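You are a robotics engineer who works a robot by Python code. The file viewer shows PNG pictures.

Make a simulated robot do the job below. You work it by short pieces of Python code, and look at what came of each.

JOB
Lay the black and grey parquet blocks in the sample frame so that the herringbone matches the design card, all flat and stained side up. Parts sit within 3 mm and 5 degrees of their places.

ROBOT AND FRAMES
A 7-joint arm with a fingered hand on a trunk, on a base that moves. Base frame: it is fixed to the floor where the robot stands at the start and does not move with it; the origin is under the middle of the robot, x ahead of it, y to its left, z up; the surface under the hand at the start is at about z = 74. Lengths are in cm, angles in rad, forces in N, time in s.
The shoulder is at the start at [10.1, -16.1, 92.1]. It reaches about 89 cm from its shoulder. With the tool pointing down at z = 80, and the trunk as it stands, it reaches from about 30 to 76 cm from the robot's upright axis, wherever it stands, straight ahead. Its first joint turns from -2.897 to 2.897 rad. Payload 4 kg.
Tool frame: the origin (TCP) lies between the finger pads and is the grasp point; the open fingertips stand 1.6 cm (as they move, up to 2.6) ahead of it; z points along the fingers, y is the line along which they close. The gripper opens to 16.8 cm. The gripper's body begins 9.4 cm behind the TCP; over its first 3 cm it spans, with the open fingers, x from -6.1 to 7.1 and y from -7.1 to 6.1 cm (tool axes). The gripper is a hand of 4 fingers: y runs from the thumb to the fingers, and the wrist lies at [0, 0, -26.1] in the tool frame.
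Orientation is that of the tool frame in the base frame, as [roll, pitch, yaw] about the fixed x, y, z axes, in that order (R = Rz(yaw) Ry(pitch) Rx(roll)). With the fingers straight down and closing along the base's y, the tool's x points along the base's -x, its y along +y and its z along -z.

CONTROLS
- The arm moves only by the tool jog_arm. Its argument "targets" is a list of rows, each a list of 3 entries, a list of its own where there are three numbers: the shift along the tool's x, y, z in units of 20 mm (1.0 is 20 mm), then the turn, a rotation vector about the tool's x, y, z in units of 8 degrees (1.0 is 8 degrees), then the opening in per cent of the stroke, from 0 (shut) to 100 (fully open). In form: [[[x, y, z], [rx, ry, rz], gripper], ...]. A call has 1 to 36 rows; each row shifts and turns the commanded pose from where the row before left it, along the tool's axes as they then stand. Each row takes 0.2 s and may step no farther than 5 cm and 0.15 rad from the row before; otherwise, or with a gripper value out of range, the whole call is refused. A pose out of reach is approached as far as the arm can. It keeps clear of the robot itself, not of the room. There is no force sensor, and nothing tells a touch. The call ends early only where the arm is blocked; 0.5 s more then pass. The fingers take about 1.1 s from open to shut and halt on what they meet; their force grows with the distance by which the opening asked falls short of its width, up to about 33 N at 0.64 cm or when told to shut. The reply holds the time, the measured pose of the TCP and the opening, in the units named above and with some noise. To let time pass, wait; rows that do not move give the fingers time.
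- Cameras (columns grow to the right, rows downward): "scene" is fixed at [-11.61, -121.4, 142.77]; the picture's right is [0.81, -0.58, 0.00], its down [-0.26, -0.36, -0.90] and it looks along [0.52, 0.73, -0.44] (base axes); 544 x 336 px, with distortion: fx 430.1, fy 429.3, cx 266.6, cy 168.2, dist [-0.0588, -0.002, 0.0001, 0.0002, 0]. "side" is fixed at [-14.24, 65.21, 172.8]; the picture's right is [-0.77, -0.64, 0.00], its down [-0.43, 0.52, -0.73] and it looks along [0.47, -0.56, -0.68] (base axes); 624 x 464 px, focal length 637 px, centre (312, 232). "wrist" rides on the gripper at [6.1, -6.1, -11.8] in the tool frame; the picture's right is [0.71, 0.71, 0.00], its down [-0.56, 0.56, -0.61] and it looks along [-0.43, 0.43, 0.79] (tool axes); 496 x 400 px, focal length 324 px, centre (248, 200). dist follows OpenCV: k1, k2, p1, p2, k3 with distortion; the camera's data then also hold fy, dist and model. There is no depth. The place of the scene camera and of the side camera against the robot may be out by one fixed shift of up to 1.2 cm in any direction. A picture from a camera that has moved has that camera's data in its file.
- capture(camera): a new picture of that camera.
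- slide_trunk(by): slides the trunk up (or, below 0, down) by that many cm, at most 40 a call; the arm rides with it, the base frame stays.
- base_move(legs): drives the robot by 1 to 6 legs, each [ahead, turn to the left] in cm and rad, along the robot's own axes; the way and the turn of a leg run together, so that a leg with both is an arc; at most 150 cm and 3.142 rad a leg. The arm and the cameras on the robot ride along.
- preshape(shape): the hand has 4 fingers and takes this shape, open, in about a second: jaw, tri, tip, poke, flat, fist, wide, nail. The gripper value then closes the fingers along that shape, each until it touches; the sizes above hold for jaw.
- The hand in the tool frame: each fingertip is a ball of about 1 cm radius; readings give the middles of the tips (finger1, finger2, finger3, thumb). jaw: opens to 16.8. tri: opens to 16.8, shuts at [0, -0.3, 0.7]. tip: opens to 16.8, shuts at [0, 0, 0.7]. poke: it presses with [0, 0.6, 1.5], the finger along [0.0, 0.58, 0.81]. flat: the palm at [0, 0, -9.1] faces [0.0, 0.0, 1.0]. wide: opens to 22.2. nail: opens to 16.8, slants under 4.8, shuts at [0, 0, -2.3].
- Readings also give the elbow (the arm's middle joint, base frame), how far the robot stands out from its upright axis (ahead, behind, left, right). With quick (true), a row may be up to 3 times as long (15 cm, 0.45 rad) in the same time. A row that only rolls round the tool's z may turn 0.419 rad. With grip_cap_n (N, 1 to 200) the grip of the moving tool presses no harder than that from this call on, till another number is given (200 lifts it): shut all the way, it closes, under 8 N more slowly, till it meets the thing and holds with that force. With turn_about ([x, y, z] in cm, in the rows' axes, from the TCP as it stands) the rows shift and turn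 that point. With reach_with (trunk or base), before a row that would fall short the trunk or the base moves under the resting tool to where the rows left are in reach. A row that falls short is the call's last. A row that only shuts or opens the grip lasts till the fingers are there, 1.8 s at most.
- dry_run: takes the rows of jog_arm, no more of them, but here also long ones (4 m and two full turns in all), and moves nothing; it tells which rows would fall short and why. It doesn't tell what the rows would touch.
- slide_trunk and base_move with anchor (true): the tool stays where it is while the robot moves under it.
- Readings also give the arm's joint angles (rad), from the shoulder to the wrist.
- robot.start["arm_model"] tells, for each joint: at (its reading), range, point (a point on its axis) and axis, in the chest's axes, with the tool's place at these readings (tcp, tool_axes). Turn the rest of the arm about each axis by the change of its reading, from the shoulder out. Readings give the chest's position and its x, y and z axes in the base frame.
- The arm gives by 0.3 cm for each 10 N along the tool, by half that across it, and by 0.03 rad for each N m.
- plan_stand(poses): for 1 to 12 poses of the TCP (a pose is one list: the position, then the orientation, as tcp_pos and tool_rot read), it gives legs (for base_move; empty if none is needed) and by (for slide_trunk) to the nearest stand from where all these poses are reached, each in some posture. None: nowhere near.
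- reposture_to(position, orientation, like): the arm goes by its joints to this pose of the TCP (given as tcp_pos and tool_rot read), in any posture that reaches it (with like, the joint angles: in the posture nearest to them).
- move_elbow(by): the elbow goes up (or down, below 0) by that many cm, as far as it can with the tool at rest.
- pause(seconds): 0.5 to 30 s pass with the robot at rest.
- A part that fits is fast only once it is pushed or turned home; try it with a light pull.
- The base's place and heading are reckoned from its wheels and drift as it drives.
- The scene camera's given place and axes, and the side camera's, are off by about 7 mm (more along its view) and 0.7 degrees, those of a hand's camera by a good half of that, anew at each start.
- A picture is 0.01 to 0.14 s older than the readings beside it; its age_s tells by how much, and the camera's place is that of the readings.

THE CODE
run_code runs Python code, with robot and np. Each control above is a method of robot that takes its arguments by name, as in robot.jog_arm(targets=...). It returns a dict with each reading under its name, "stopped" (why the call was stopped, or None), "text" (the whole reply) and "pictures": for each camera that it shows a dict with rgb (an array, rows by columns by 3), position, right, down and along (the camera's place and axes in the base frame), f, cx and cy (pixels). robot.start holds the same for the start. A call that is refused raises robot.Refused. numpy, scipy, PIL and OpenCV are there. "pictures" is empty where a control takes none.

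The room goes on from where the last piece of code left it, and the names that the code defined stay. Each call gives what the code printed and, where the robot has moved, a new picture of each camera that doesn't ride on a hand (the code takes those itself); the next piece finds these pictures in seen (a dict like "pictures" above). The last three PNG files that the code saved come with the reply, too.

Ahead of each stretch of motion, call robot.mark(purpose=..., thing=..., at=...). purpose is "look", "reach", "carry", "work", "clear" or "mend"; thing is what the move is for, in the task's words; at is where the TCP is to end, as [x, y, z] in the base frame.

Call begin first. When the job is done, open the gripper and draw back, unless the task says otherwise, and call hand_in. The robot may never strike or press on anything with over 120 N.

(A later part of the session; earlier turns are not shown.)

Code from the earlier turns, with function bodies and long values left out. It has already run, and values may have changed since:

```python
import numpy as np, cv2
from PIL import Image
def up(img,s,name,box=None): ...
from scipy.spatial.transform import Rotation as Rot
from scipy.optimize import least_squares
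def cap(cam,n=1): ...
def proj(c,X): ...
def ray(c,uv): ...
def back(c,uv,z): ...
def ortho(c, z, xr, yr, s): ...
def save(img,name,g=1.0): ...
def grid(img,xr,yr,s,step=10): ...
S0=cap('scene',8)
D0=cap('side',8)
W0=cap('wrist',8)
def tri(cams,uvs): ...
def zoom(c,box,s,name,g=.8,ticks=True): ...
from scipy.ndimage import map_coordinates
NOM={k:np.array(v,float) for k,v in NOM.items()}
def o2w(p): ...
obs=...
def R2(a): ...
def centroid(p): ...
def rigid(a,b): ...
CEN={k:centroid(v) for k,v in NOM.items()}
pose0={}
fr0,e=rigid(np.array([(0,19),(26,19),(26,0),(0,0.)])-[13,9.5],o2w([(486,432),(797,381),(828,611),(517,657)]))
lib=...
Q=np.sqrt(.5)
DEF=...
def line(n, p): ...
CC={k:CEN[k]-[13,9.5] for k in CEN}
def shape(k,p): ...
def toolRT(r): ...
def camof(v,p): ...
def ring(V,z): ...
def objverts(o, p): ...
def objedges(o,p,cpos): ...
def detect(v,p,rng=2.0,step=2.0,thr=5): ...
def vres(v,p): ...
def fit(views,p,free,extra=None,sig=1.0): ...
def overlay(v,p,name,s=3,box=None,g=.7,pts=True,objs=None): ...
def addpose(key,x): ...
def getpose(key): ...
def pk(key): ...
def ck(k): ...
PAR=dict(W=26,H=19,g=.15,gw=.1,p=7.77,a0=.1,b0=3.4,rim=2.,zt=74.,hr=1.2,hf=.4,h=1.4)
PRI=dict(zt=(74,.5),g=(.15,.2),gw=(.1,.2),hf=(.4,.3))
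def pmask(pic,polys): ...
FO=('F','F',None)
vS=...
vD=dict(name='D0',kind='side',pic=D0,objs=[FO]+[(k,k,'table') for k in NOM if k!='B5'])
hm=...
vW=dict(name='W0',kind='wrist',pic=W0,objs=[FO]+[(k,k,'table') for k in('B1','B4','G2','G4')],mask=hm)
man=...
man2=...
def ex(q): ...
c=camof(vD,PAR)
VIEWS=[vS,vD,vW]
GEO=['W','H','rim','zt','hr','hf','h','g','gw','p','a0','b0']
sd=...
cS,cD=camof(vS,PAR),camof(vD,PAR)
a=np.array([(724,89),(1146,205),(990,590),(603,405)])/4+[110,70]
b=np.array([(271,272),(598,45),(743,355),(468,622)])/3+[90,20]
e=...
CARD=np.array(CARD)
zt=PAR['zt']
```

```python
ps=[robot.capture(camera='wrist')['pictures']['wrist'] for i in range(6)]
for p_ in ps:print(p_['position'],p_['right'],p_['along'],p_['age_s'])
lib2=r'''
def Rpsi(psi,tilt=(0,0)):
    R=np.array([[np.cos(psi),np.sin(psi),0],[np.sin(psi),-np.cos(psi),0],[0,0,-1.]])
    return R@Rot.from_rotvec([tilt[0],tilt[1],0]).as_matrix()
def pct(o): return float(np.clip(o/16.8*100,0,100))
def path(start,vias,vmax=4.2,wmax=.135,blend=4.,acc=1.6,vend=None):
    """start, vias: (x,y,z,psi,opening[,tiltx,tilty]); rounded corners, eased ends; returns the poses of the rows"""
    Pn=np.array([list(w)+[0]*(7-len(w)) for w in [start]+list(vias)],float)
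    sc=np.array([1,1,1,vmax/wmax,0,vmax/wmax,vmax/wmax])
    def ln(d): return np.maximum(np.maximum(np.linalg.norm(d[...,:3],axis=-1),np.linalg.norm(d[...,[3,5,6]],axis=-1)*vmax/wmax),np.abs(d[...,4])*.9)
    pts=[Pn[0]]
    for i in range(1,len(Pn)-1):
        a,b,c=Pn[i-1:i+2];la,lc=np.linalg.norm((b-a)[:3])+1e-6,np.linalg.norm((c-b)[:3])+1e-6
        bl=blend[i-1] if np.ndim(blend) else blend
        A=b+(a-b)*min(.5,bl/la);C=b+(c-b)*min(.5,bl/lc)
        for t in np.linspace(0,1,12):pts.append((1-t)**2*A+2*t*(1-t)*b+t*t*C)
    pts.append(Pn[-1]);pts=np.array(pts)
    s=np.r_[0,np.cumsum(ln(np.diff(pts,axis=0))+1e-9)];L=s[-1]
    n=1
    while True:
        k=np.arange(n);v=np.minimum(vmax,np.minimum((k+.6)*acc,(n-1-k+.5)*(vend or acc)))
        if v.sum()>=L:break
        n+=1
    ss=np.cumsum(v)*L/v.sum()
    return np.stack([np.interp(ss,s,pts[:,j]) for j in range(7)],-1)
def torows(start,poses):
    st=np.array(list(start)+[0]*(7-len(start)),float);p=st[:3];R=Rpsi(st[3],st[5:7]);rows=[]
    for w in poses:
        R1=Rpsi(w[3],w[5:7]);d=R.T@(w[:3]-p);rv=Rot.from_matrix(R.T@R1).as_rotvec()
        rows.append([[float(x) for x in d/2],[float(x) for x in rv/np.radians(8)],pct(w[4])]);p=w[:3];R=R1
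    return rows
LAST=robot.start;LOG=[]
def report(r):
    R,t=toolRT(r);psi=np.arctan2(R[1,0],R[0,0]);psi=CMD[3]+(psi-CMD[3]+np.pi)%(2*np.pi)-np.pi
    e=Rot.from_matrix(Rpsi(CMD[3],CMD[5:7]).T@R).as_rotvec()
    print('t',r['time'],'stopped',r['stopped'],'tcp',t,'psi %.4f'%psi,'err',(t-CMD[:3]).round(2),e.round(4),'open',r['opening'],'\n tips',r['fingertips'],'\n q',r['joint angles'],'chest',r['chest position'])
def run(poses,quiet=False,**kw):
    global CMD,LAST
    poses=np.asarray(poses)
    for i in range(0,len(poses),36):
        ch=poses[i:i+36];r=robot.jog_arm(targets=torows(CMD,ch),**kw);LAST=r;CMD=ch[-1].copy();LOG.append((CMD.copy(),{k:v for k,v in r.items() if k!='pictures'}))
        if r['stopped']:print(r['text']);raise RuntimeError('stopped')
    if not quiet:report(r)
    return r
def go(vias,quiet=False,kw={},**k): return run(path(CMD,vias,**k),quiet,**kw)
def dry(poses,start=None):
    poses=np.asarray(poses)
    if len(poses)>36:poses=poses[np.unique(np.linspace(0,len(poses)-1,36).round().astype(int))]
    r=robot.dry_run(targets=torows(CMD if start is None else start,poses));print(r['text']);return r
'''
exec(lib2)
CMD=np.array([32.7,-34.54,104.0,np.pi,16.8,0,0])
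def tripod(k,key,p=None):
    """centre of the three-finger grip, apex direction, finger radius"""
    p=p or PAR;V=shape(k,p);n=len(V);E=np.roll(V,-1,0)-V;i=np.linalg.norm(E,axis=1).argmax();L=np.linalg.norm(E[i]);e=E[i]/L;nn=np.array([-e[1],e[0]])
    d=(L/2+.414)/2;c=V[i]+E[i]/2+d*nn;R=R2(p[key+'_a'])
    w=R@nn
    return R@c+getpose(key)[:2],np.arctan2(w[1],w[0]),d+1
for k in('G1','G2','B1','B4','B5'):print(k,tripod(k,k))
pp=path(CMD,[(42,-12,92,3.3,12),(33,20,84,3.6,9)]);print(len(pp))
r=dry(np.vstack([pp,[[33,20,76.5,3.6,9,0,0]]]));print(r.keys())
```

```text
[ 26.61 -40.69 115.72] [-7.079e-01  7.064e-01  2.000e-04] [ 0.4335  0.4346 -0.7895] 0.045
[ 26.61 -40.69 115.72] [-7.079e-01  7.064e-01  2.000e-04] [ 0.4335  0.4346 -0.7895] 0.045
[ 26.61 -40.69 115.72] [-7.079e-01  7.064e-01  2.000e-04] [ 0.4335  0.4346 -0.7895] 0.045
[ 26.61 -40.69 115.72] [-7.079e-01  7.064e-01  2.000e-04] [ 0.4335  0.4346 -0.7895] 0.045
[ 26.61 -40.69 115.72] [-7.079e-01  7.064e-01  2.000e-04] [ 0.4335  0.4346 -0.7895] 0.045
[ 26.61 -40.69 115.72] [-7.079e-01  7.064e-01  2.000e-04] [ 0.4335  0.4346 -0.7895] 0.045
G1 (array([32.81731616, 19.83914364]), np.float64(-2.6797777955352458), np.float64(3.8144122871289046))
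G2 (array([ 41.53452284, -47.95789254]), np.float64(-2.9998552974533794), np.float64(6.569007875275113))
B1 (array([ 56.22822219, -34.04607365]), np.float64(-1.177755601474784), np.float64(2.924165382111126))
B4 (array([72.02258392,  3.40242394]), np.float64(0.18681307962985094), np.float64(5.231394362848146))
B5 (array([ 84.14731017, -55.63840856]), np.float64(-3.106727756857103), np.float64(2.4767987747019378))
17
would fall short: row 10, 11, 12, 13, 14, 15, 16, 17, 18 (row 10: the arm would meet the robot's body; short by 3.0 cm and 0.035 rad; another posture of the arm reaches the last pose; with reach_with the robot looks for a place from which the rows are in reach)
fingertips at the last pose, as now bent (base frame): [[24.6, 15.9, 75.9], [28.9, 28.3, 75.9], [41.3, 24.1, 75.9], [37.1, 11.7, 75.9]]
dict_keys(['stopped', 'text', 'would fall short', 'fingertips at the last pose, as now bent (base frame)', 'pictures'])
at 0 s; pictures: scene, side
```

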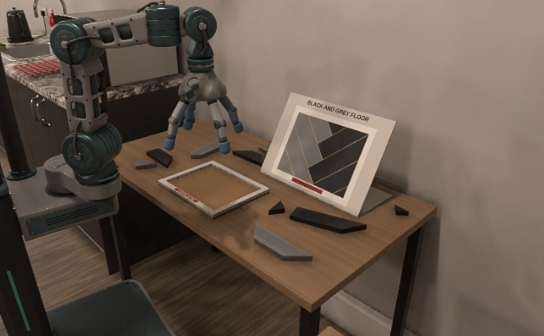

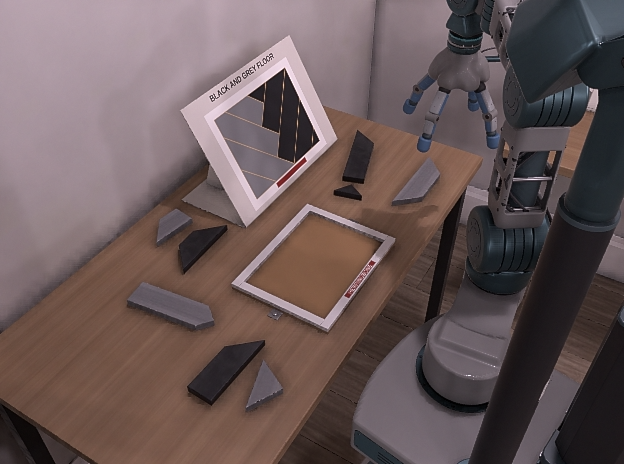

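```python
print(pp.round(1)[:,:4])
def dq(name,vias,start=None):
    pp=path(CMD,vias);ps=pp
    if len(ps)>36:ps=ps[np.unique(np.linspace(0,len(ps)-1,36).round().astype(int))]
    r=robot.dry_run(targets=torows(CMD,ps));t=r['text'].split('\n')[0]
    import re
    m=re.search(r'\(row (\d+)',t)
    print(name,len(ps),t[:400],ps[int(m.group(1))-1][:4].round(2) if m else '')
dq('via far',[(52,-12,92,3.3,12),(48,15,88,3.6,9),(33,20,84,3.6,9),(33,20,76.5,3.6,9)])
dq('high',[(45,-12,100,3.3,12),(36,20,98,3.6,9),(33,20,76.5,3.6,9)])
dq('G1 place',[(42,-12,92,3.0,12),(37,0,84,2.51,9),(37,0,77,2.51,9)])
dq('B5 place',[(40,-22,84,2.51,9),(40,-22,77,2.51,9)])
dq('G2',[(41.5,-48,84,3.28,9),(41.5,-48,76.5,3.28,9)])
dq('B1',[(56,-34,84,3.53,9),(56,-34,76.5,3.53,9)])
dq('B3',[(62.5,-46,84,2.04,9),(62.5,-46,76.5,2.04,9)])
dq('B2',[(52,-12,92,2.5,12),(42,22.6,84,1.69,9),(42,22.6,76.5,1.69,9)])
dq('G3',[(52,-12,92,3.3,12),(61,18.5,84,3.42,9),(61,18.5,76.5,3.42,9)])
dq('B4',[(52,-12,92,2.5,12),(72,3.4,84,1.76,9),(72,3.4,76.5,1.76,9)])
dq('G4',[(52,-12,92,2.5,12),(79.3,2.3,84,1.57,9),(79.3,2.3,76.5,1.57,9)])
```

```text
[[ 33.  -33.7 103.6   3.1]
 [ 33.9 -31.6 102.4   3.2]
 [ 35.3 -28.2 100.6   3.2]
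 [ 36.8 -24.7  98.8   3.2]
 [ 38.2 -21.2  96.9   3.2]
 [ 39.6 -17.7  95.    3.3]
 [ 41.  -14.2  93.2   3.3]
 [ 41.3 -10.3  91.7   3.3]
 [ 40.4  -6.4  90.6   3.4]
 [ 39.3  -2.5  89.6   3.4]
 [ 38.2   1.5  88.6   3.4]
 [ 37.1   5.4  87.7   3.5]
 [ 36.    9.3  86.7   3.5]
 [ 34.9  13.3  85.7   3.5]
 [ 33.8  17.   84.7   3.6]
 [ 33.2  19.3  84.2   3.6]
 [ 33.   20.   84.    3.6]]
via far 22 every row is in reach 
high 22 every row is in reach 
G1 place 15 would fall short: row 10, 11, 12, 13, 14, 15 (row 10: the arm would meet the robot's body; short by 3.6 cm and 0.122 rad; another posture of the arm reaches the last pose; with reach_with the robot looks for a place from which the rows are in reach) [39.62 -6.28 88.19  2.77]
B5 place 10 would fall short: row 5, 6, 7, 8, 9, 10 (row 5: the arm would meet the robot's body; short by 1.8 cm and 0.052 rad; another posture of the arm reaches the last pose; with reach_with the robot looks for a place from which the rows are in reach) [ 37.42 -26.43  91.07   2.73]
G2 11 every row is in reach 
B1 12 every row is in reach 
B3 14 would fall short: row 11 (row 11: the arm can't take that pose from this posture; short by 2.0 cm and 0.035 rad; no clear posture reaches the last pose from here; it does with the base 10.0 cm ahead and 0.0 to the left; it does with the tool turned by [-0.087, -0.244, 0.0] rad about the base axes; with reach_with the robot looks for a place from which the rows are in reach) [ 61.97 -45.8   83.03   2.06]
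B2 21 every row is in reach 
G3 20 every row is in reach 
B4 18 every row is in reach 
G4 20 would fall short: row 17 (row 17: the arm can't take that pose from this posture; short by 2.0 cm and 0.052 rad; no clear posture reaches the last pose from here; it does with the base 10.0 cm ahead and 0.0 to the left; it does with the tool turned by [0.192, -0.192, 0.0] rad about the base axes; with reach_with the robot looks for a place from which the rows are in reach) [78.53  1.9  83.18  1.6 ]
at 0 s; pictures: scene, side
```

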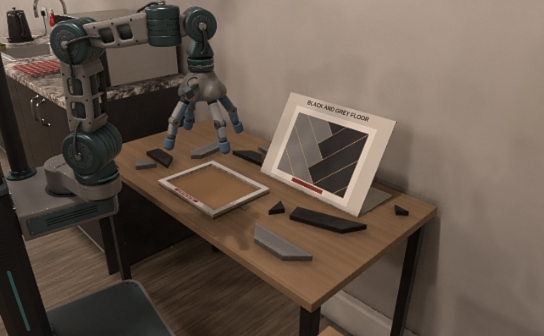

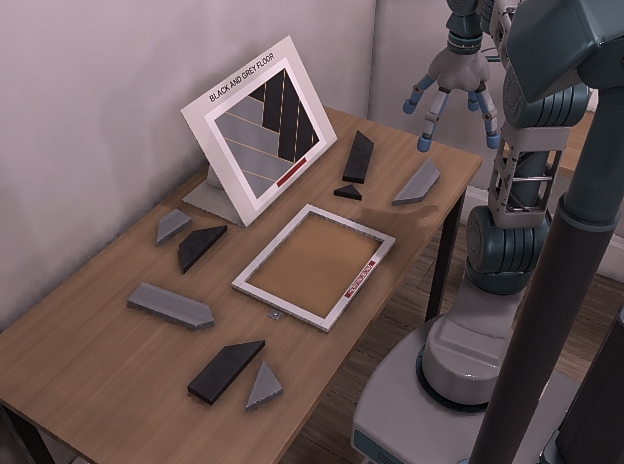

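```python
def dq(name,vias,dz=0,dx=0,**k):
    import re
    vias=[(w[0]-dx,w[1],w[2]-dz)+tuple(w[3:]) for w in vias]
    ps=path(CMD,vias,**k)
    if len(ps)>36:ps=ps[np.unique(np.linspace(0,len(ps)-1,36).round().astype(int))]
    r=robot.dry_run(targets=torows(CMD,ps));t=r['text'].split('\n')[0]
    m=re.search(r'\(row (\d+)',t)
    print(name,len(ps),t[:230],(ps[int(m.group(1))-1][:4]+[dx,0,dz,0]).round(2) if m else '')
for dz in(10,0):
    print('trunk',dz)
    dq('G1 pick',[(46,-14,92,3.3,12),(40,14,86,3.6,9),(33,20,81,3.6,9),(33,20,76.5,3.6,9)],dz)
    for psi in (3.6,2.03):
        dq('G1 pick+place %.2f'%psi,[(48,-14,92,psi,12),(44,14,86,psi,9),(33,20,81,psi,9),(33,20,76.5,psi,9),(33,20,80,psi,9),(37,0,80,psi-1.09,9),(37,0,77,psi-1.09,9)],dz)
    dq('G2 pick+place',[(41.5,-48,84,3.28,9),(41.5,-48,76.5,3.28,9),(41.5,-48,80,3.28,9),(39.3,-2.4,80,2.51,9),(39.3,-2.4,77,2.51,9)],dz)
    dq('B5 place',[(44,-26,84,2.51,9),(40,-22,80,2.51,9),(40,-22,77,2.51,9)],dz)
    dq('B3 +5',[(62.5,-46,81,2.04,9),(62.5,-46,76.5,2.04,9),(62.5,-46,80,2.04,9),(46.7,-16,80,2.51,9),(46.7,-16,77,2.51,9)],dz,5)
    dq('G3 +5',[(56,-12,92,3.3,12),(61,18.5,81,3.42,9),(61,18.5,76.5,3.42,9),(61,18.5,80,3.42,9),(48,-3.5,80,.94,9),(48,-3.5,77,.94,9)],dz,5)
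    dq('G4 +5',[(56,-12,92,2.5,12),(79.3,10,81,1.57,9),(79.3,2.3,76.5,1.57,9),(79.3,10,80,1.57,9),(52.5,-5.7,80,.94,9),(52.5,-5.7,77,.94,9)],dz,5)
    dq('B4 +5',[(56,-12,92,2.5,12),(72,3.4,81,1.76,9),(72,3.4,76.5,1.76,9),(72,3.4,80,1.76,9),(42.7,-19.5,80,-.63,9),(42.7,-19.5,77,-.63,9)],dz,5)
```

```text
trunk 10
G1 pick 21 would fall short: row 14, 16, 17, 18, 19 (row 14: joint 2, 5 at its end (1 is at the shoulder); short by 3.1 cm and 0.035 rad; another posture of the arm reaches the last pose; with reach_with the robot looks for a place from whic [41.89  5.18 87.89  3.51]
G1 pick+place 3.60 30 would fall short: row 18, 19, 20, 23 (row 18: joint 2, 4 at its end (1 is at the shoulder); short by 3.2 cm and 0.017 rad; another posture of the arm reaches the last pose; with reach_with the robot looks for a place from which th [37.05 17.79 82.84  3.6 ]
G1 pick+place 2.03 30 would fall short: row 18, 19, 20, 23 (row 18: joint 2, 4 at its end (1 is at the shoulder); short by 3.2 cm and 0.017 rad; another posture of the arm reaches the last pose; with reach_with the robot looks for a place from which th [37.28 17.67 82.95  2.03]
G2 pick+place 24 would fall short: row 13 (row 13: the arm would meet the robot's body; short by 2.0 cm and 0.035 rad; another posture of the arm reaches the last pose; with reach_with the robot looks for a place from which the rows are in reach) [ 41.14 -40.49  80.     3.15]
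B5 place 13 would fall short: row 7, 8, 9, 10, 11, 12, 13 (row 7: the arm would meet the robot's body; short by 3.6 cm and 0.07 rad; another posture of the arm reaches the last pose; with reach_with the robot looks for a place from which the  [ 40.63 -28.55  92.96   2.7 ]
B3 +5 23 every row is in reach 
G3 +5 36 every row is in reach 
G4 +5 30 every row is in reach 
B4 +5 36 every row is in reach 
trunk 0
G1 pick 20 would fall short: row 16, 17, 18, 19 (row 16: joint 2, 5 at its end (1 is at the shoulder); short by 0.9 cm and 0.0 rad; another posture of the arm reaches the last pose; with reach_with the robot looks for a place from which the  [37.61 16.04 84.29  3.6 ]
G1 pick+place 3.60 29 would fall short: row 17, 18, 19, 21 (row 17: joint 2, 5 at its end (1 is at the shoulder); short by 1.2 cm and 0.0 rad; another posture of the arm reaches the last pose; with reach_with the robot looks for a place from which the  [36.65 18.01 82.66  3.6 ]
G1 pick+place 2.03 30 would fall short: row 19, 20, 22 (row 19: joint 2, 5 at its end (1 is at the shoulder); short by 4.5 cm and 0.0 rad; another posture of the arm reaches the last pose; with reach_with the robot looks for a place from which the rows [33.91 19.51 80.9   2.03]
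G2 pick+place 22 would fall short: row 14, 15, 16, 17, 18, 19, 20, 21, 22 (row 14: the arm would meet the robot's body; short by 2.0 cm and 0.035 rad; another posture of the arm reaches the last pose; with reach_with the robot looks for a place fr [ 40.53 -27.99  80.     2.94]
B5 place 11 would fall short: row 9, 10 (row 9: the arm would meet the robot's body; short by 3.7 cm and 0.0 rad; another posture of the arm reaches the last pose; with reach_with the robot looks for a place from which the rows are in reach) [ 40.36 -22.36  79.86   2.51]
B3 +5 21 every row is in reach 
G3 +5 36 every row is in reach 
G4 +5 28 every row is in reach 
B4 +5 35 every row is in reach
at 0 s; pictures: scene, side
```

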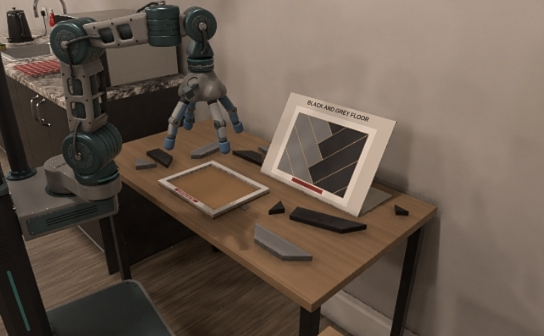

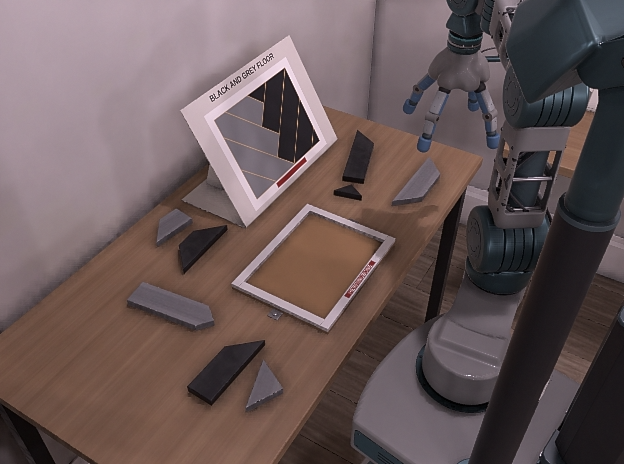

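```python
AM=robot.start['arm_model'];A_at=np.array(AM['at']);A_pt=np.array(AM['point']);A_ax=np.array(AM['axis']);A_ax/=np.linalg.norm(A_ax,axis=1)[:,None];A_rg=np.array(AM['range'])
def fk(q,chest=(0.06,0.07,100),hd=0):
    R=np.eye(3);t=np.zeros(3);pts=[];axs=[]
    for i in range(7):
        pts.append(R@A_pt[i]+t);axs.append(R@A_ax[i])
        Ri=Rot.from_rotvec(A_ax[i]*(q[i]-A_at[i])).as_matrix();t=R@(A_pt[i]-Ri@A_pt[i])+t;R=R@Ri
    Rz=Rot.from_euler('z',hd).as_matrix()
    return Rz@(R@AM['tcp']+t)+chest,Rz@R@np.array(AM['tool_axes']).T,np.array(pts)@Rz.T+chest,np.array(axs)@Rz.T
def ik2(w,q1,chest=(0.06,0.07,100),hd=0):
    Rt=Rpsi(w[3]);J2=fk([q1,0,0,1,0,1,0],chest,hd)[2][1];h=np.arctan2(w[1]-J2[1],w[0]-J2[0])
    def mk(x):return np.array([q1,x[0],x[1],x[2],0,x[3],x[4]])
    def f(x):
        p,R,_,_=fk(mk(x),chest,hd);return np.r_[p-w[:3],20*Rot.from_matrix(R.T@Rt).as_rotvec()]
    s=least_squares(f,[hd-h-q1,.5,1.7,.9,(np.pi/2+h-w[3]+np.pi)%(2*np.pi)-np.pi]);return mk(s.x),np.abs(s.fun).max()
def simik(q,poses,chest=(0.06,0.07,100),hd=0):
    out=[];q=np.array(q,float)
    for w in poses:
        Rt=Rpsi(w[3],w[5:7])
        for it in range(12):
            p,R,P_,A_=fk(q,chest,hd);e=np.r_[(w[:3]-p)/100,Rot.from_matrix(Rt@R.T).as_rotvec()]
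            J=np.vstack([np.cross(A_,(p-P_)/100).T,A_.T]);q=q+J.T@np.linalg.solve(J@J.T+1e-5*np.eye(6),e)*.7
        out.append(q.copy())
    return np.array(out)
for q1 in(1.32,1.0,.7):
    for w in((46,-12,92,3.3),(33,20,76.5,3.6),(37,0,77,2.51),(41.5,-48,76.5,3.28),(40,-22,77,2.51)):
        q,e=ik2(np.array(w),q1);P_=fk(q)[2];print(q1,w,q.round(2),round(e,2),'J2 dist',np.linalg.norm(P_[1][:2]-w[:2]).round(1))
q0,_=ik2(np.array((46,-12,92,3.3)),1.32)
for s in np.linspace(0,1,6):
    p,R,_,_=fk(A_at+(q0-A_at)*s);print(p.round(1),R[:,2].round(2))
st=np.array((46,-12,92,3.3,12,0,0));q=q0
for w in((33,20,78,3.6,9),(37,0,78,2.51,9),(41.5,-48,78,3.28,9),(39.3,-2.4,78,2.51,9),(56,-34,78,3.53,9),(55,-10,78,1.72,9)):
    pp=path(st,[w]);q=simik(q,pp)[-1];st=pp[-1];print(w,q.round(2),np.linalg.norm(fk(q)[2][1][:2]-w[:2]).round(1))
```

```text
1.32 (46, -12, 92, 3.3) [ 1.32 -1.43  0.17  1.77  0.    1.2  -1.62] 0.0 J2 dist 36.0
1.32 (33, 20, 76.5, 3.6) [ 1.32 -2.33  0.65  1.64  0.    0.85 -1.02] 0.0 J2 dist 42.6
1.32 (37, 0, 77, 2.51) [ 1.32 -1.86  0.3   2.2   0.    0.64 -0.4 ] 0.0 J2 dist 31.2
1.32 (41.5, -48, 76.5, 3.28) [ 1.32 -0.52  0.72  1.51  0.    0.91 -2.51] 0.0 J2 dist 44.8
1.32 (40, -22, 77, 2.51) [ 1.32 -1.12  0.28  2.24  0.    0.63 -1.14] 0.0 J2 dist 30.4
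1.0 (46, -12, 92, 3.3) [ 1.   -1.06 -0.01  1.99  0.    1.16 -1.67] 0.0 J2 dist 31.0
1.0 (33, 20, 76.5, 3.6) [ 1.   -2.08  0.52  1.87  0.    0.75 -0.95] 0.0 J2 dist 38.4
1.0 (37, 0, 77, 2.51) [ 1.   -1.56  0.16  2.42  0.    0.56 -0.38] 0.0 J2 dist 26.0
1.0 (41.5, -48, 76.5, 3.28) [ 1.   -0.09  0.67  1.61  0.    0.87 -2.62] 0.0 J2 dist 43.2
1.0 (40, -22, 77, 2.51) [ 1.   -0.69  0.16  2.41  0.    0.57 -1.25] 0.0 J2 dist 26.3
0.7 (46, -12, 92, 3.3) [ 0.7  -0.65 -0.15  2.14  0.    1.15 -1.78] 0.0 J2 dist 27.3
0.7 (33, 20, 76.5, 3.6) [ 0.7  -1.84  0.39  2.09  0.    0.66 -0.89] 0.0 J2 dist 33.8
0.7 (37, 0, 77, 2.51) [ 0.7  -1.23  0.01  2.62  0.    0.52 -0.41] 0.0 J2 dist 21.1
0.7 (41.5, -48, 76.5, 3.28) [ 0.7   0.32  0.69  1.58  0.    0.88 -2.73] 0.0 J2 dist 43.8
0.7 (40, -22, 77, 2.51) [ 0.7  -0.21  0.1   2.5   0.    0.54 -1.43] 0.0 J2 dist 24.1
[ 32.8 -34.5 104. ] [ 0. -0. -1.]
[ 37.3 -30.9 101.8] [ 0.01  0.03 -1.  ]
[ 40.9 -26.7  99.4] [ 0.01  0.05 -1.  ]
[ 43.6 -22.   97. ] [ 0.01  0.05 -1.  ]
[ 45.3 -17.   94.5] [ 0.    0.03 -1.  ]
[ 46. -12.  92.] [ 0. -0. -1.]
(33, 20, 78, 3.6, 9) [ 0.91 -2.01  0.44  1.93 -0.    0.77 -0.93] 37.0
(37, 0, 78, 2.51, 9) [ 1.36 -1.89  0.29  2.17 -0.    0.68 -0.41] 31.9
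(41.5, -48, 78, 3.28, 9) [ 1.56 -0.83  0.78  1.34 -0.    1.02 -2.44] 47.3
(39.3, -2.4, 78, 2.51, 9) [ 1.34 -1.78  0.31  2.14 -0.    0.69 -0.5 ] 32.5
(56, -34, 78, 3.53, 9) [ 1.27 -0.88  0.83  1.25 -0.    1.06 -2.34] 48.6
(55, -10, 78, 1.72, 9) [ 1.09 -1.2   0.58  1.7  -0.    0.86 -0.04] 41.5
at 0 s; pictures: none, as the robot has not moved
```

```python
w=np.array([40,-16,91,3.3,16.8,0,0]);q0,e=ik2(w,1.32);print(q0.round(2),e)
robot.mark(purpose='reach',thing='grey triangular parquet block',at=[32.8,19.8,76.8])
r=robot.reposture_to(position=[40,-16,91],orientation=[float(x) for x in Rot.from_matrix(Rpsi(3.3)).as_euler('xyz')],like=[float(x) for x in q0])
CMD=w;LAST=r;report(r)
W1=cap('wrist');print({a:b for a,b in W1.items() if a!='rgb'});R1=r
R,t=toolRT(r);print(R.T@(W1['position']-t),R.T@W1['along'],R.T@W1['right'])
R,t=toolRT(robot.start);print(R.T@(W0['position']-t),R.T@W0['along'],R.T@W0['right'])
v1=dict(name='W1',kind='wrist',pic=W1,objs=[FO]+[(k,k,'table') for k in('G3','B4','B2')],mask=hm)
overlay(v1,PAR,'a.png',3)
```

```text
[ 1.32 -1.32 -0.04  2.07  0.    1.12 -1.73] 0.0018267798599641949
t 1.9 stopped None tcp [ 40.05 -16.    90.92] psi 3.3042 err [ 0.05  0.   -0.08] [-0.0006  0.     -0.0042] open 16.81 
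 tips [[9.26, -0.05, 0.71], [-0.01, 9.33, 0.64], [-9.32, 0.03, 0.71], [0.0, -9.33, 0.7]] 
 q [1.243, -1.234, -0.084, 2.112, 0.0, 1.114, -1.74] chest [0.06, 0.08, 99.95]
{'position': array([ 35.04, -23.02, 102.86]), 'right': array([-0.8116,  0.5843, -0.    ]), 'down': array([0.461 , 0.6405, 0.6142]), 'along': array([ 0.3589,  0.4985, -0.7892]), 'f': 324.0, 'cx': 248.0, 'cy': 200.0, 'age_s': 0.028}
[  6.08030064  -6.10933042 -11.94362281] [-0.43486222  0.43335971  0.78945697] [7.06310882e-01 7.07973031e-01 4.19582807e-04]
[  6.08577719  -6.1694268  -11.71243736] [-0.43253321  0.43524463  0.78967512] [ 0.70818714  0.70611092 -0.00132667]
at 2 s; pictures: scene, side, a.png
```

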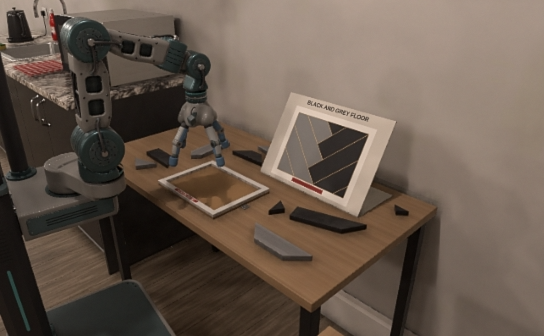

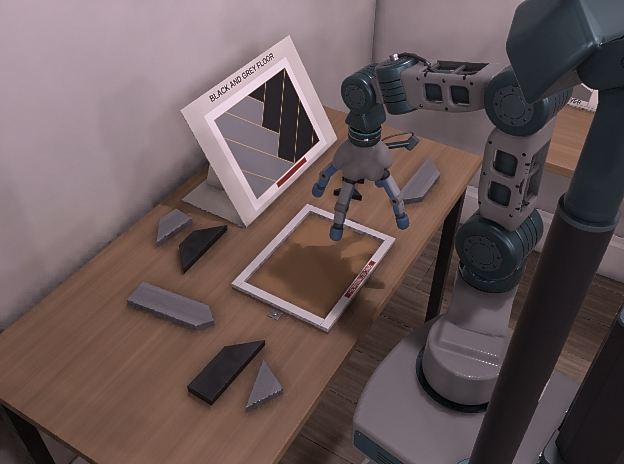

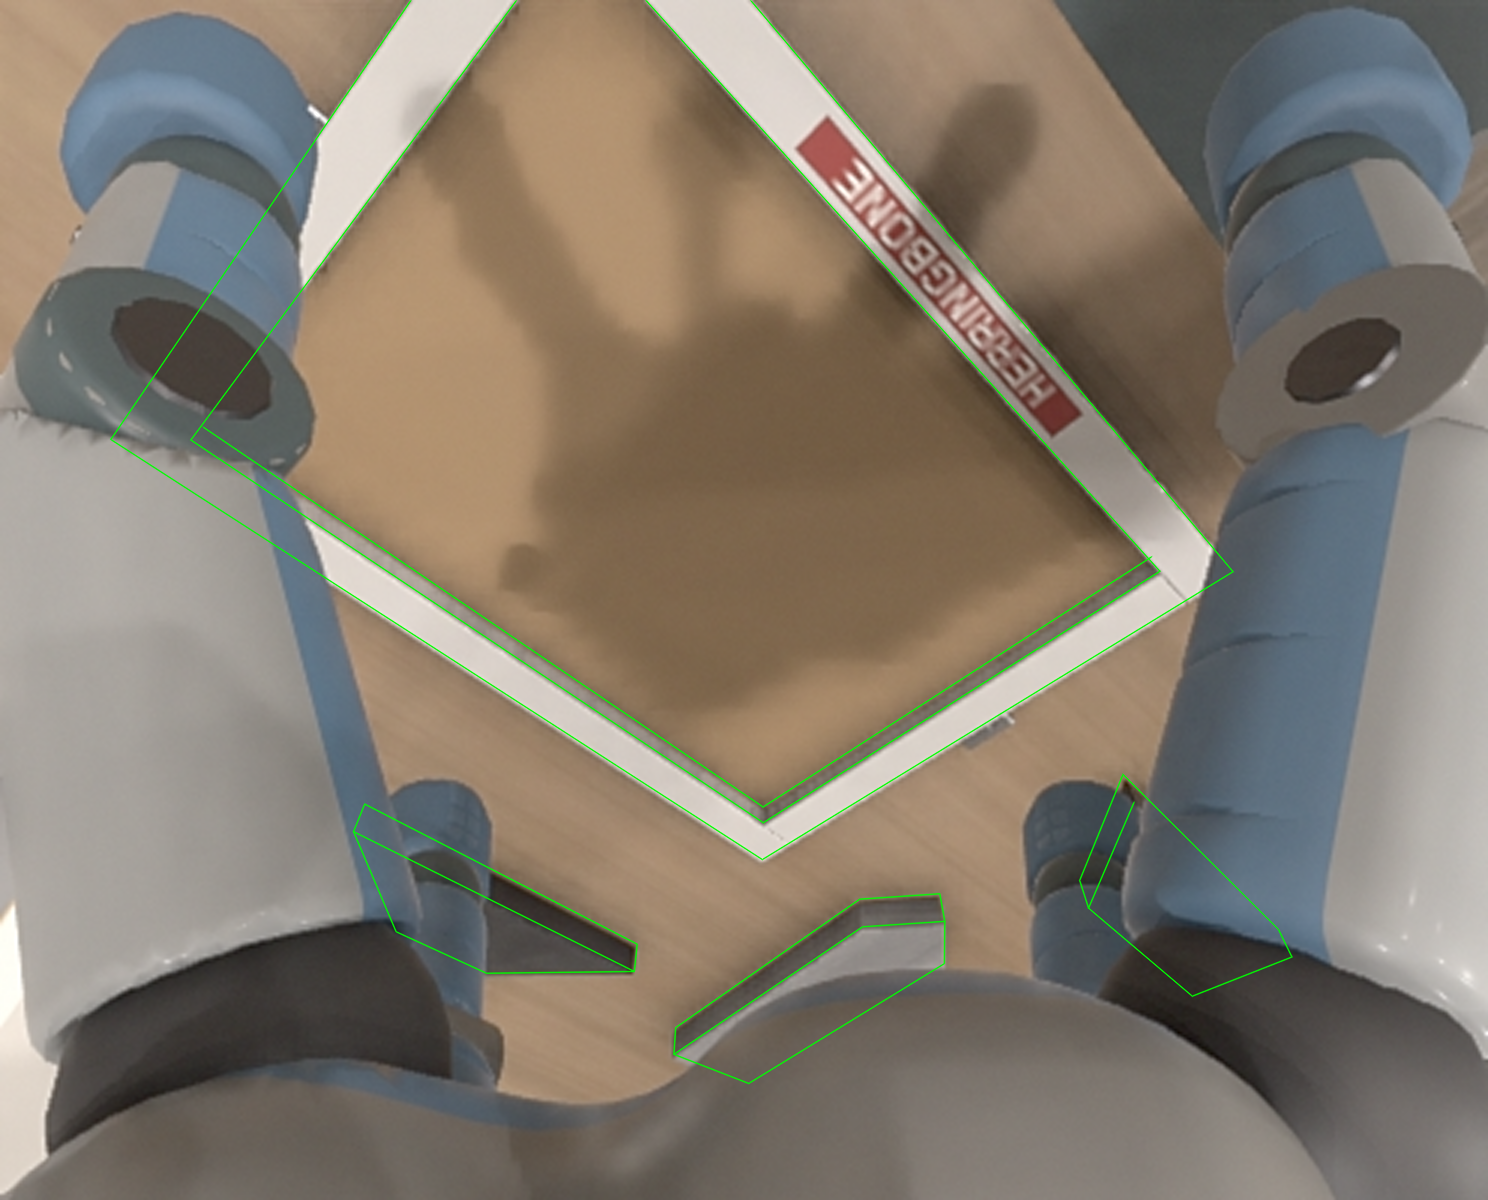

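```python
def addnoise(v,st=.04,sr=.001):
    for i in range(3):
        for s_,sg in(('_t',st),('_r',sr)):
            PAR.setdefault(v['name']+s_+str(i),0.);PRI[v['name']+s_+str(i)]=(0,sg)
v1['objs']=[FO]+[(k,k,'table') for k in('G3','B4')]
v1['mask']=pmask(W1,[[(0,0),(110,0),(110,150),(125,250),(168,255),(175,400),(0,400)],[(496,0),(395,0),(400,150),(385,255),(335,255),(335,320),(250,320),(200,400),(496,400)]])
addnoise(v1);addnoise(vW);VIEWS.append(v1)
def fitall(views,rngs=(1.5,1.2),extra_free=(),redo=None,show=True):
    keys=[]
    for v in views:
        for o in v['objs']:
            for k in pk(o[1])+[o[1]+'_z',o[1]+'_rx',o[1]+'_ry']:
                if k not in keys:keys.append(k)
    free=sum([ck(k) for k in sorted({v['kind'] for v in views})],[])+GEO+keys+sum([ck(v['name']) for v in views],[])+list(extra_free)
    for rng in rngs:
        for v in (redo or views):detect(v,PAR,rng)
        sd=fit(views,PAR,free)
    if show:
        print([(v['name'],len(v['det']),float(np.median(np.abs(vres(v,PAR))).round(2))) for v in views])
        print(' '.join('%s=%.3f(%.3f)'%(k,PAR[k],sd[k]) for k in GEO+ck('wrist')+pk('F')))
    return sd
sd=fitall(VIEWS)
c,ap,rr=tripod('G1','G1');print(c,ap+2*np.pi,rr)
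pp=path(CMD,[(36,8,84,3.55,13),(c[0],c[1],81,ap+2*np.pi,12)],blend=8);dry(pp)
```

```text
[('S0', 669, 0.09), ('D0', 1253, 0.08), ('W0', 869, 0.1), ('W1', 597, 0.1)]
W=26.345(0.092) H=19.369(0.071) rim=1.813(0.015) zt=73.861(0.267) hr=1.623(0.045) hf=0.740(0.054) h=1.574(0.032) g=0.123(0.043) gw=0.037(0.052) p=7.791(0.059) a0=0.238(0.055) b0=3.550(0.056) wrist_t0=0.120(0.266) wrist_t1=0.078(0.255) wrist_t2=-0.174(0.252) wrist_r0=0.003(0.002) wrist_r1=-0.005(0.003) wrist_r2=-0.000(0.003) F_x=46.535(0.295) F_y=-9.772(0.286) F_a=-1.417(0.003)
[32.74398692 19.78226304] 3.6034469728993512 3.8062777169345856
every row is in reach
fingertips at the last pose, as now bent (base frame): [[24.4, 15.6, 80.3], [28.6, 28.1, 80.3], [41.1, 23.9, 80.3], [36.9, 11.5, 80.3]]
at 2 s; pictures: scene, side
```

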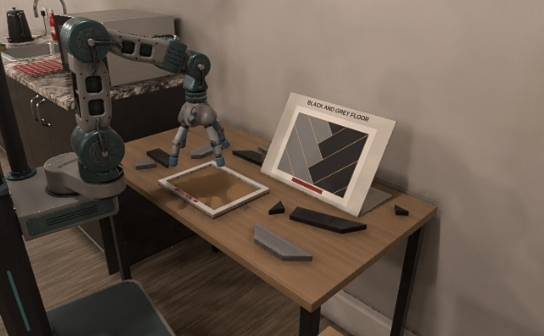

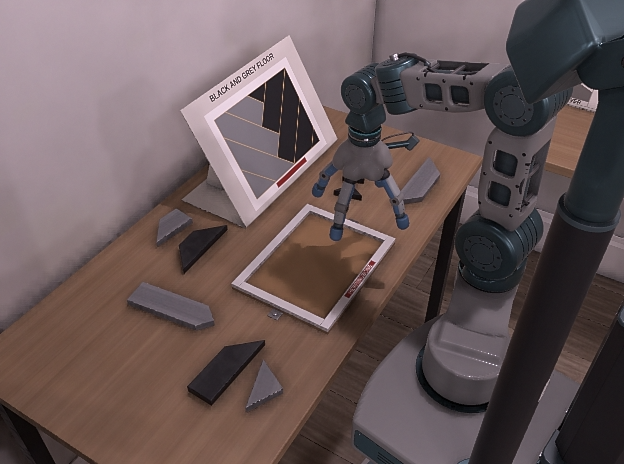

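```python
assert not robot.dry_run(targets=torows(CMD,pp))['would fall short']
r=run(pp)
W2=cap('wrist');R2_=r
R,t=toolRT(r);print(W2['position'],R.T@(W2['position']-t),R.T@W2['along'],R.T@W2['right'])
v2=dict(name='W2',kind='wrist',pic=W2,objs=[(k,k,'table') for k in('G1','B2','G3')])
overlay(v2,PAR,'a.png',3)
```

```text
Traceback (most recent call last):
  File "code14", line 2, in <module>
    assert not robot.dry_run(targets=torows(CMD,pp))['would fall short']
               ~~~~~~~~~~~~~~~~~~~~~~~~~~~~~~~~~~~~~^^^^^^^^^^^^^^^^^^^^
KeyError: 'would fall short'
at 2 s; pictures: scene, side
```

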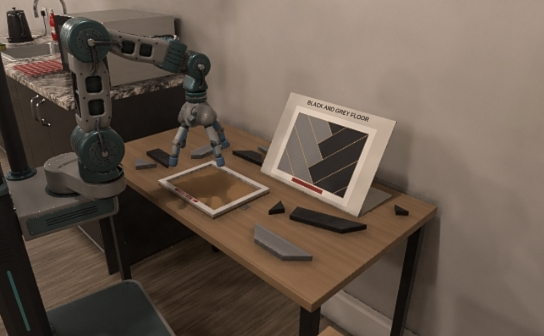

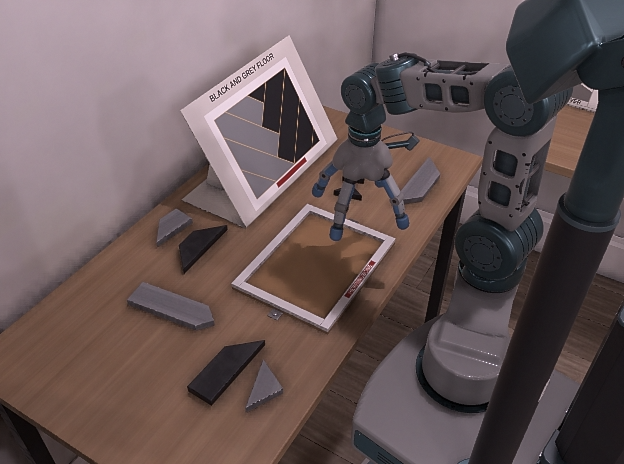

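```python
def ok(poses):
    poses=np.asarray(poses)
    if len(poses)>36:poses=poses[np.unique(np.linspace(0,len(poses)-1,36).round().astype(int))]
    r=robot.dry_run(targets=torows(CMD,poses))
    if 'would fall short' in r: print(r['text']);return False
    return True
assert ok(pp)
r=run(pp)
W2=cap('wrist');R2_=r
R,t=toolRT(r);print(W2['position'],R.T@(W2['position']-t),R.T@W2['along'],R.T@W2['right'])
v2=dict(name='W2',kind='wrist',pic=W2,objs=[(k,k,'table') for k in('G1','B2','G3')])
overlay(v2,PAR,'a.png',3)
```

```text
t 4.8 stopped None tcp [32.71 19.87 80.99] psi 3.6042 err [-0.03  0.09 -0.01] [ 0.0046 -0.002  -0.0007] open 11.97 
 tips [[6.91, 0.02, 0.58], [0.0, 6.87, 0.56], [-6.98, 0.01, 0.61], [0.06, -7.07, 0.68]] 
 q [0.585, -1.742, 0.209, 2.15, 0.005, 0.784, -0.878] chest [0.01, -0.04, 100.02]
[29.92 11.52 92.88] [  6.19932689  -6.28190753 -11.87369715] [-0.4355196   0.43354823  0.78888981] [7.05698799e-01 7.08500054e-01 1.34727663e-04]
at 5 s; pictures: scene, side, a.png
```

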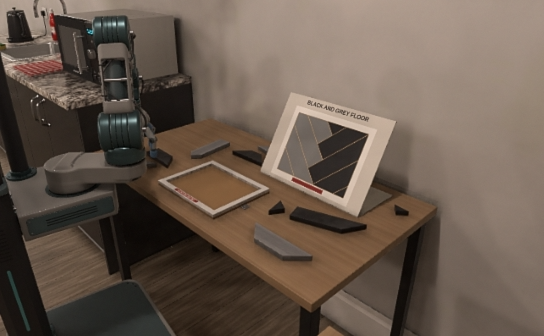

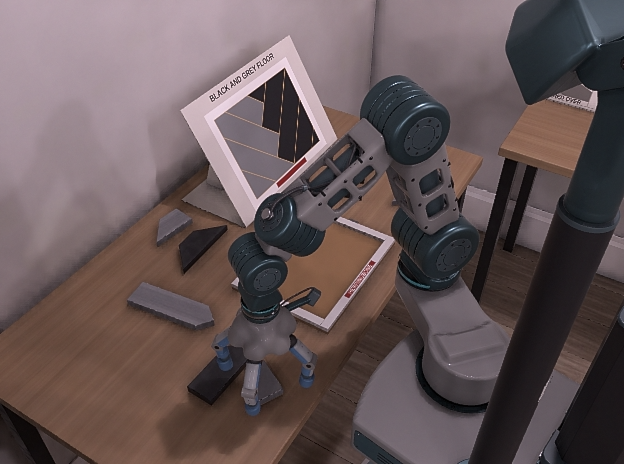

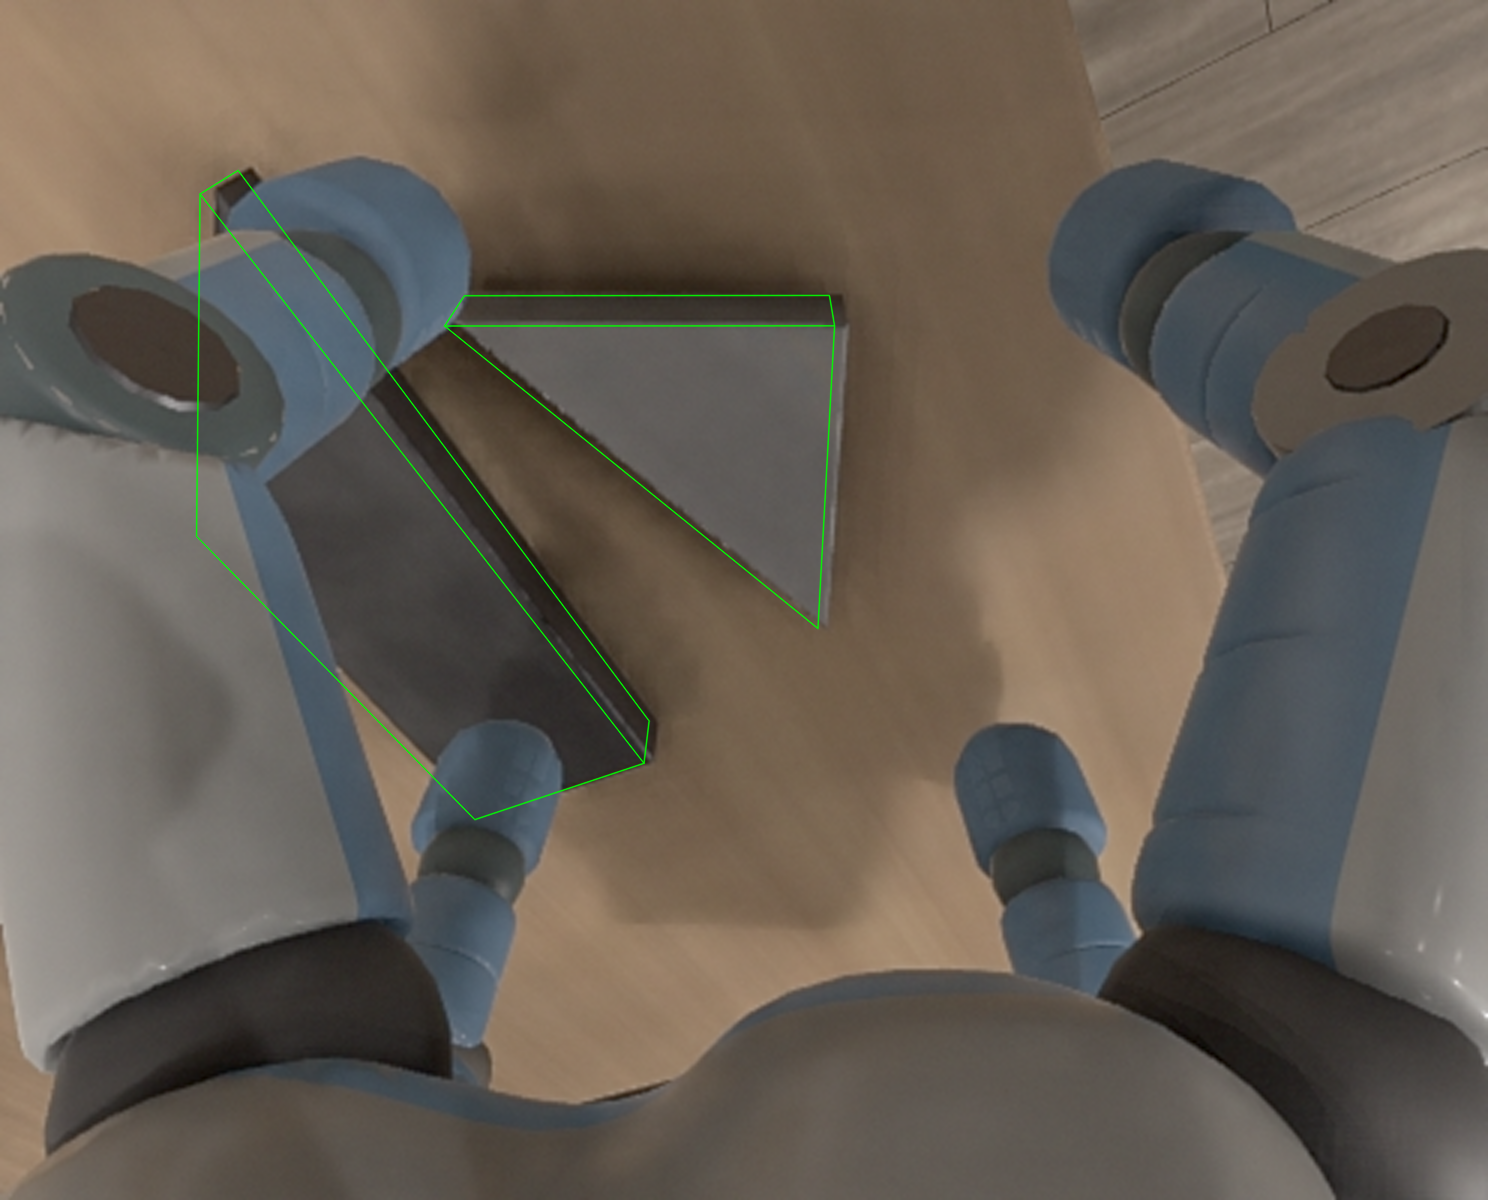

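```python
ims=[zoom(W2,(70,40,170,140),7,None),zoom(W2,(340,40,440,140),7,None),zoom(W2,(115,225,215,325),7,None),zoom(W2,(300,225,400,325),7,None)]
save(np.vstack([np.hstack(ims[:2]),np.hstack(ims[2:])]),'a.png')
ims=[zoom(W1,(12,0,112,100),7,None),zoom(W1,(396,0,496,100),7,None),zoom(W1,(100,240,200,340),7,None),zoom(W1,(310,240,410,340),7,None)]
save(np.vstack([np.hstack(ims[:2]),np.hstack(ims[2:])]),'b.png')
```

```text
at 5 s; pictures: a.png, b.png
```

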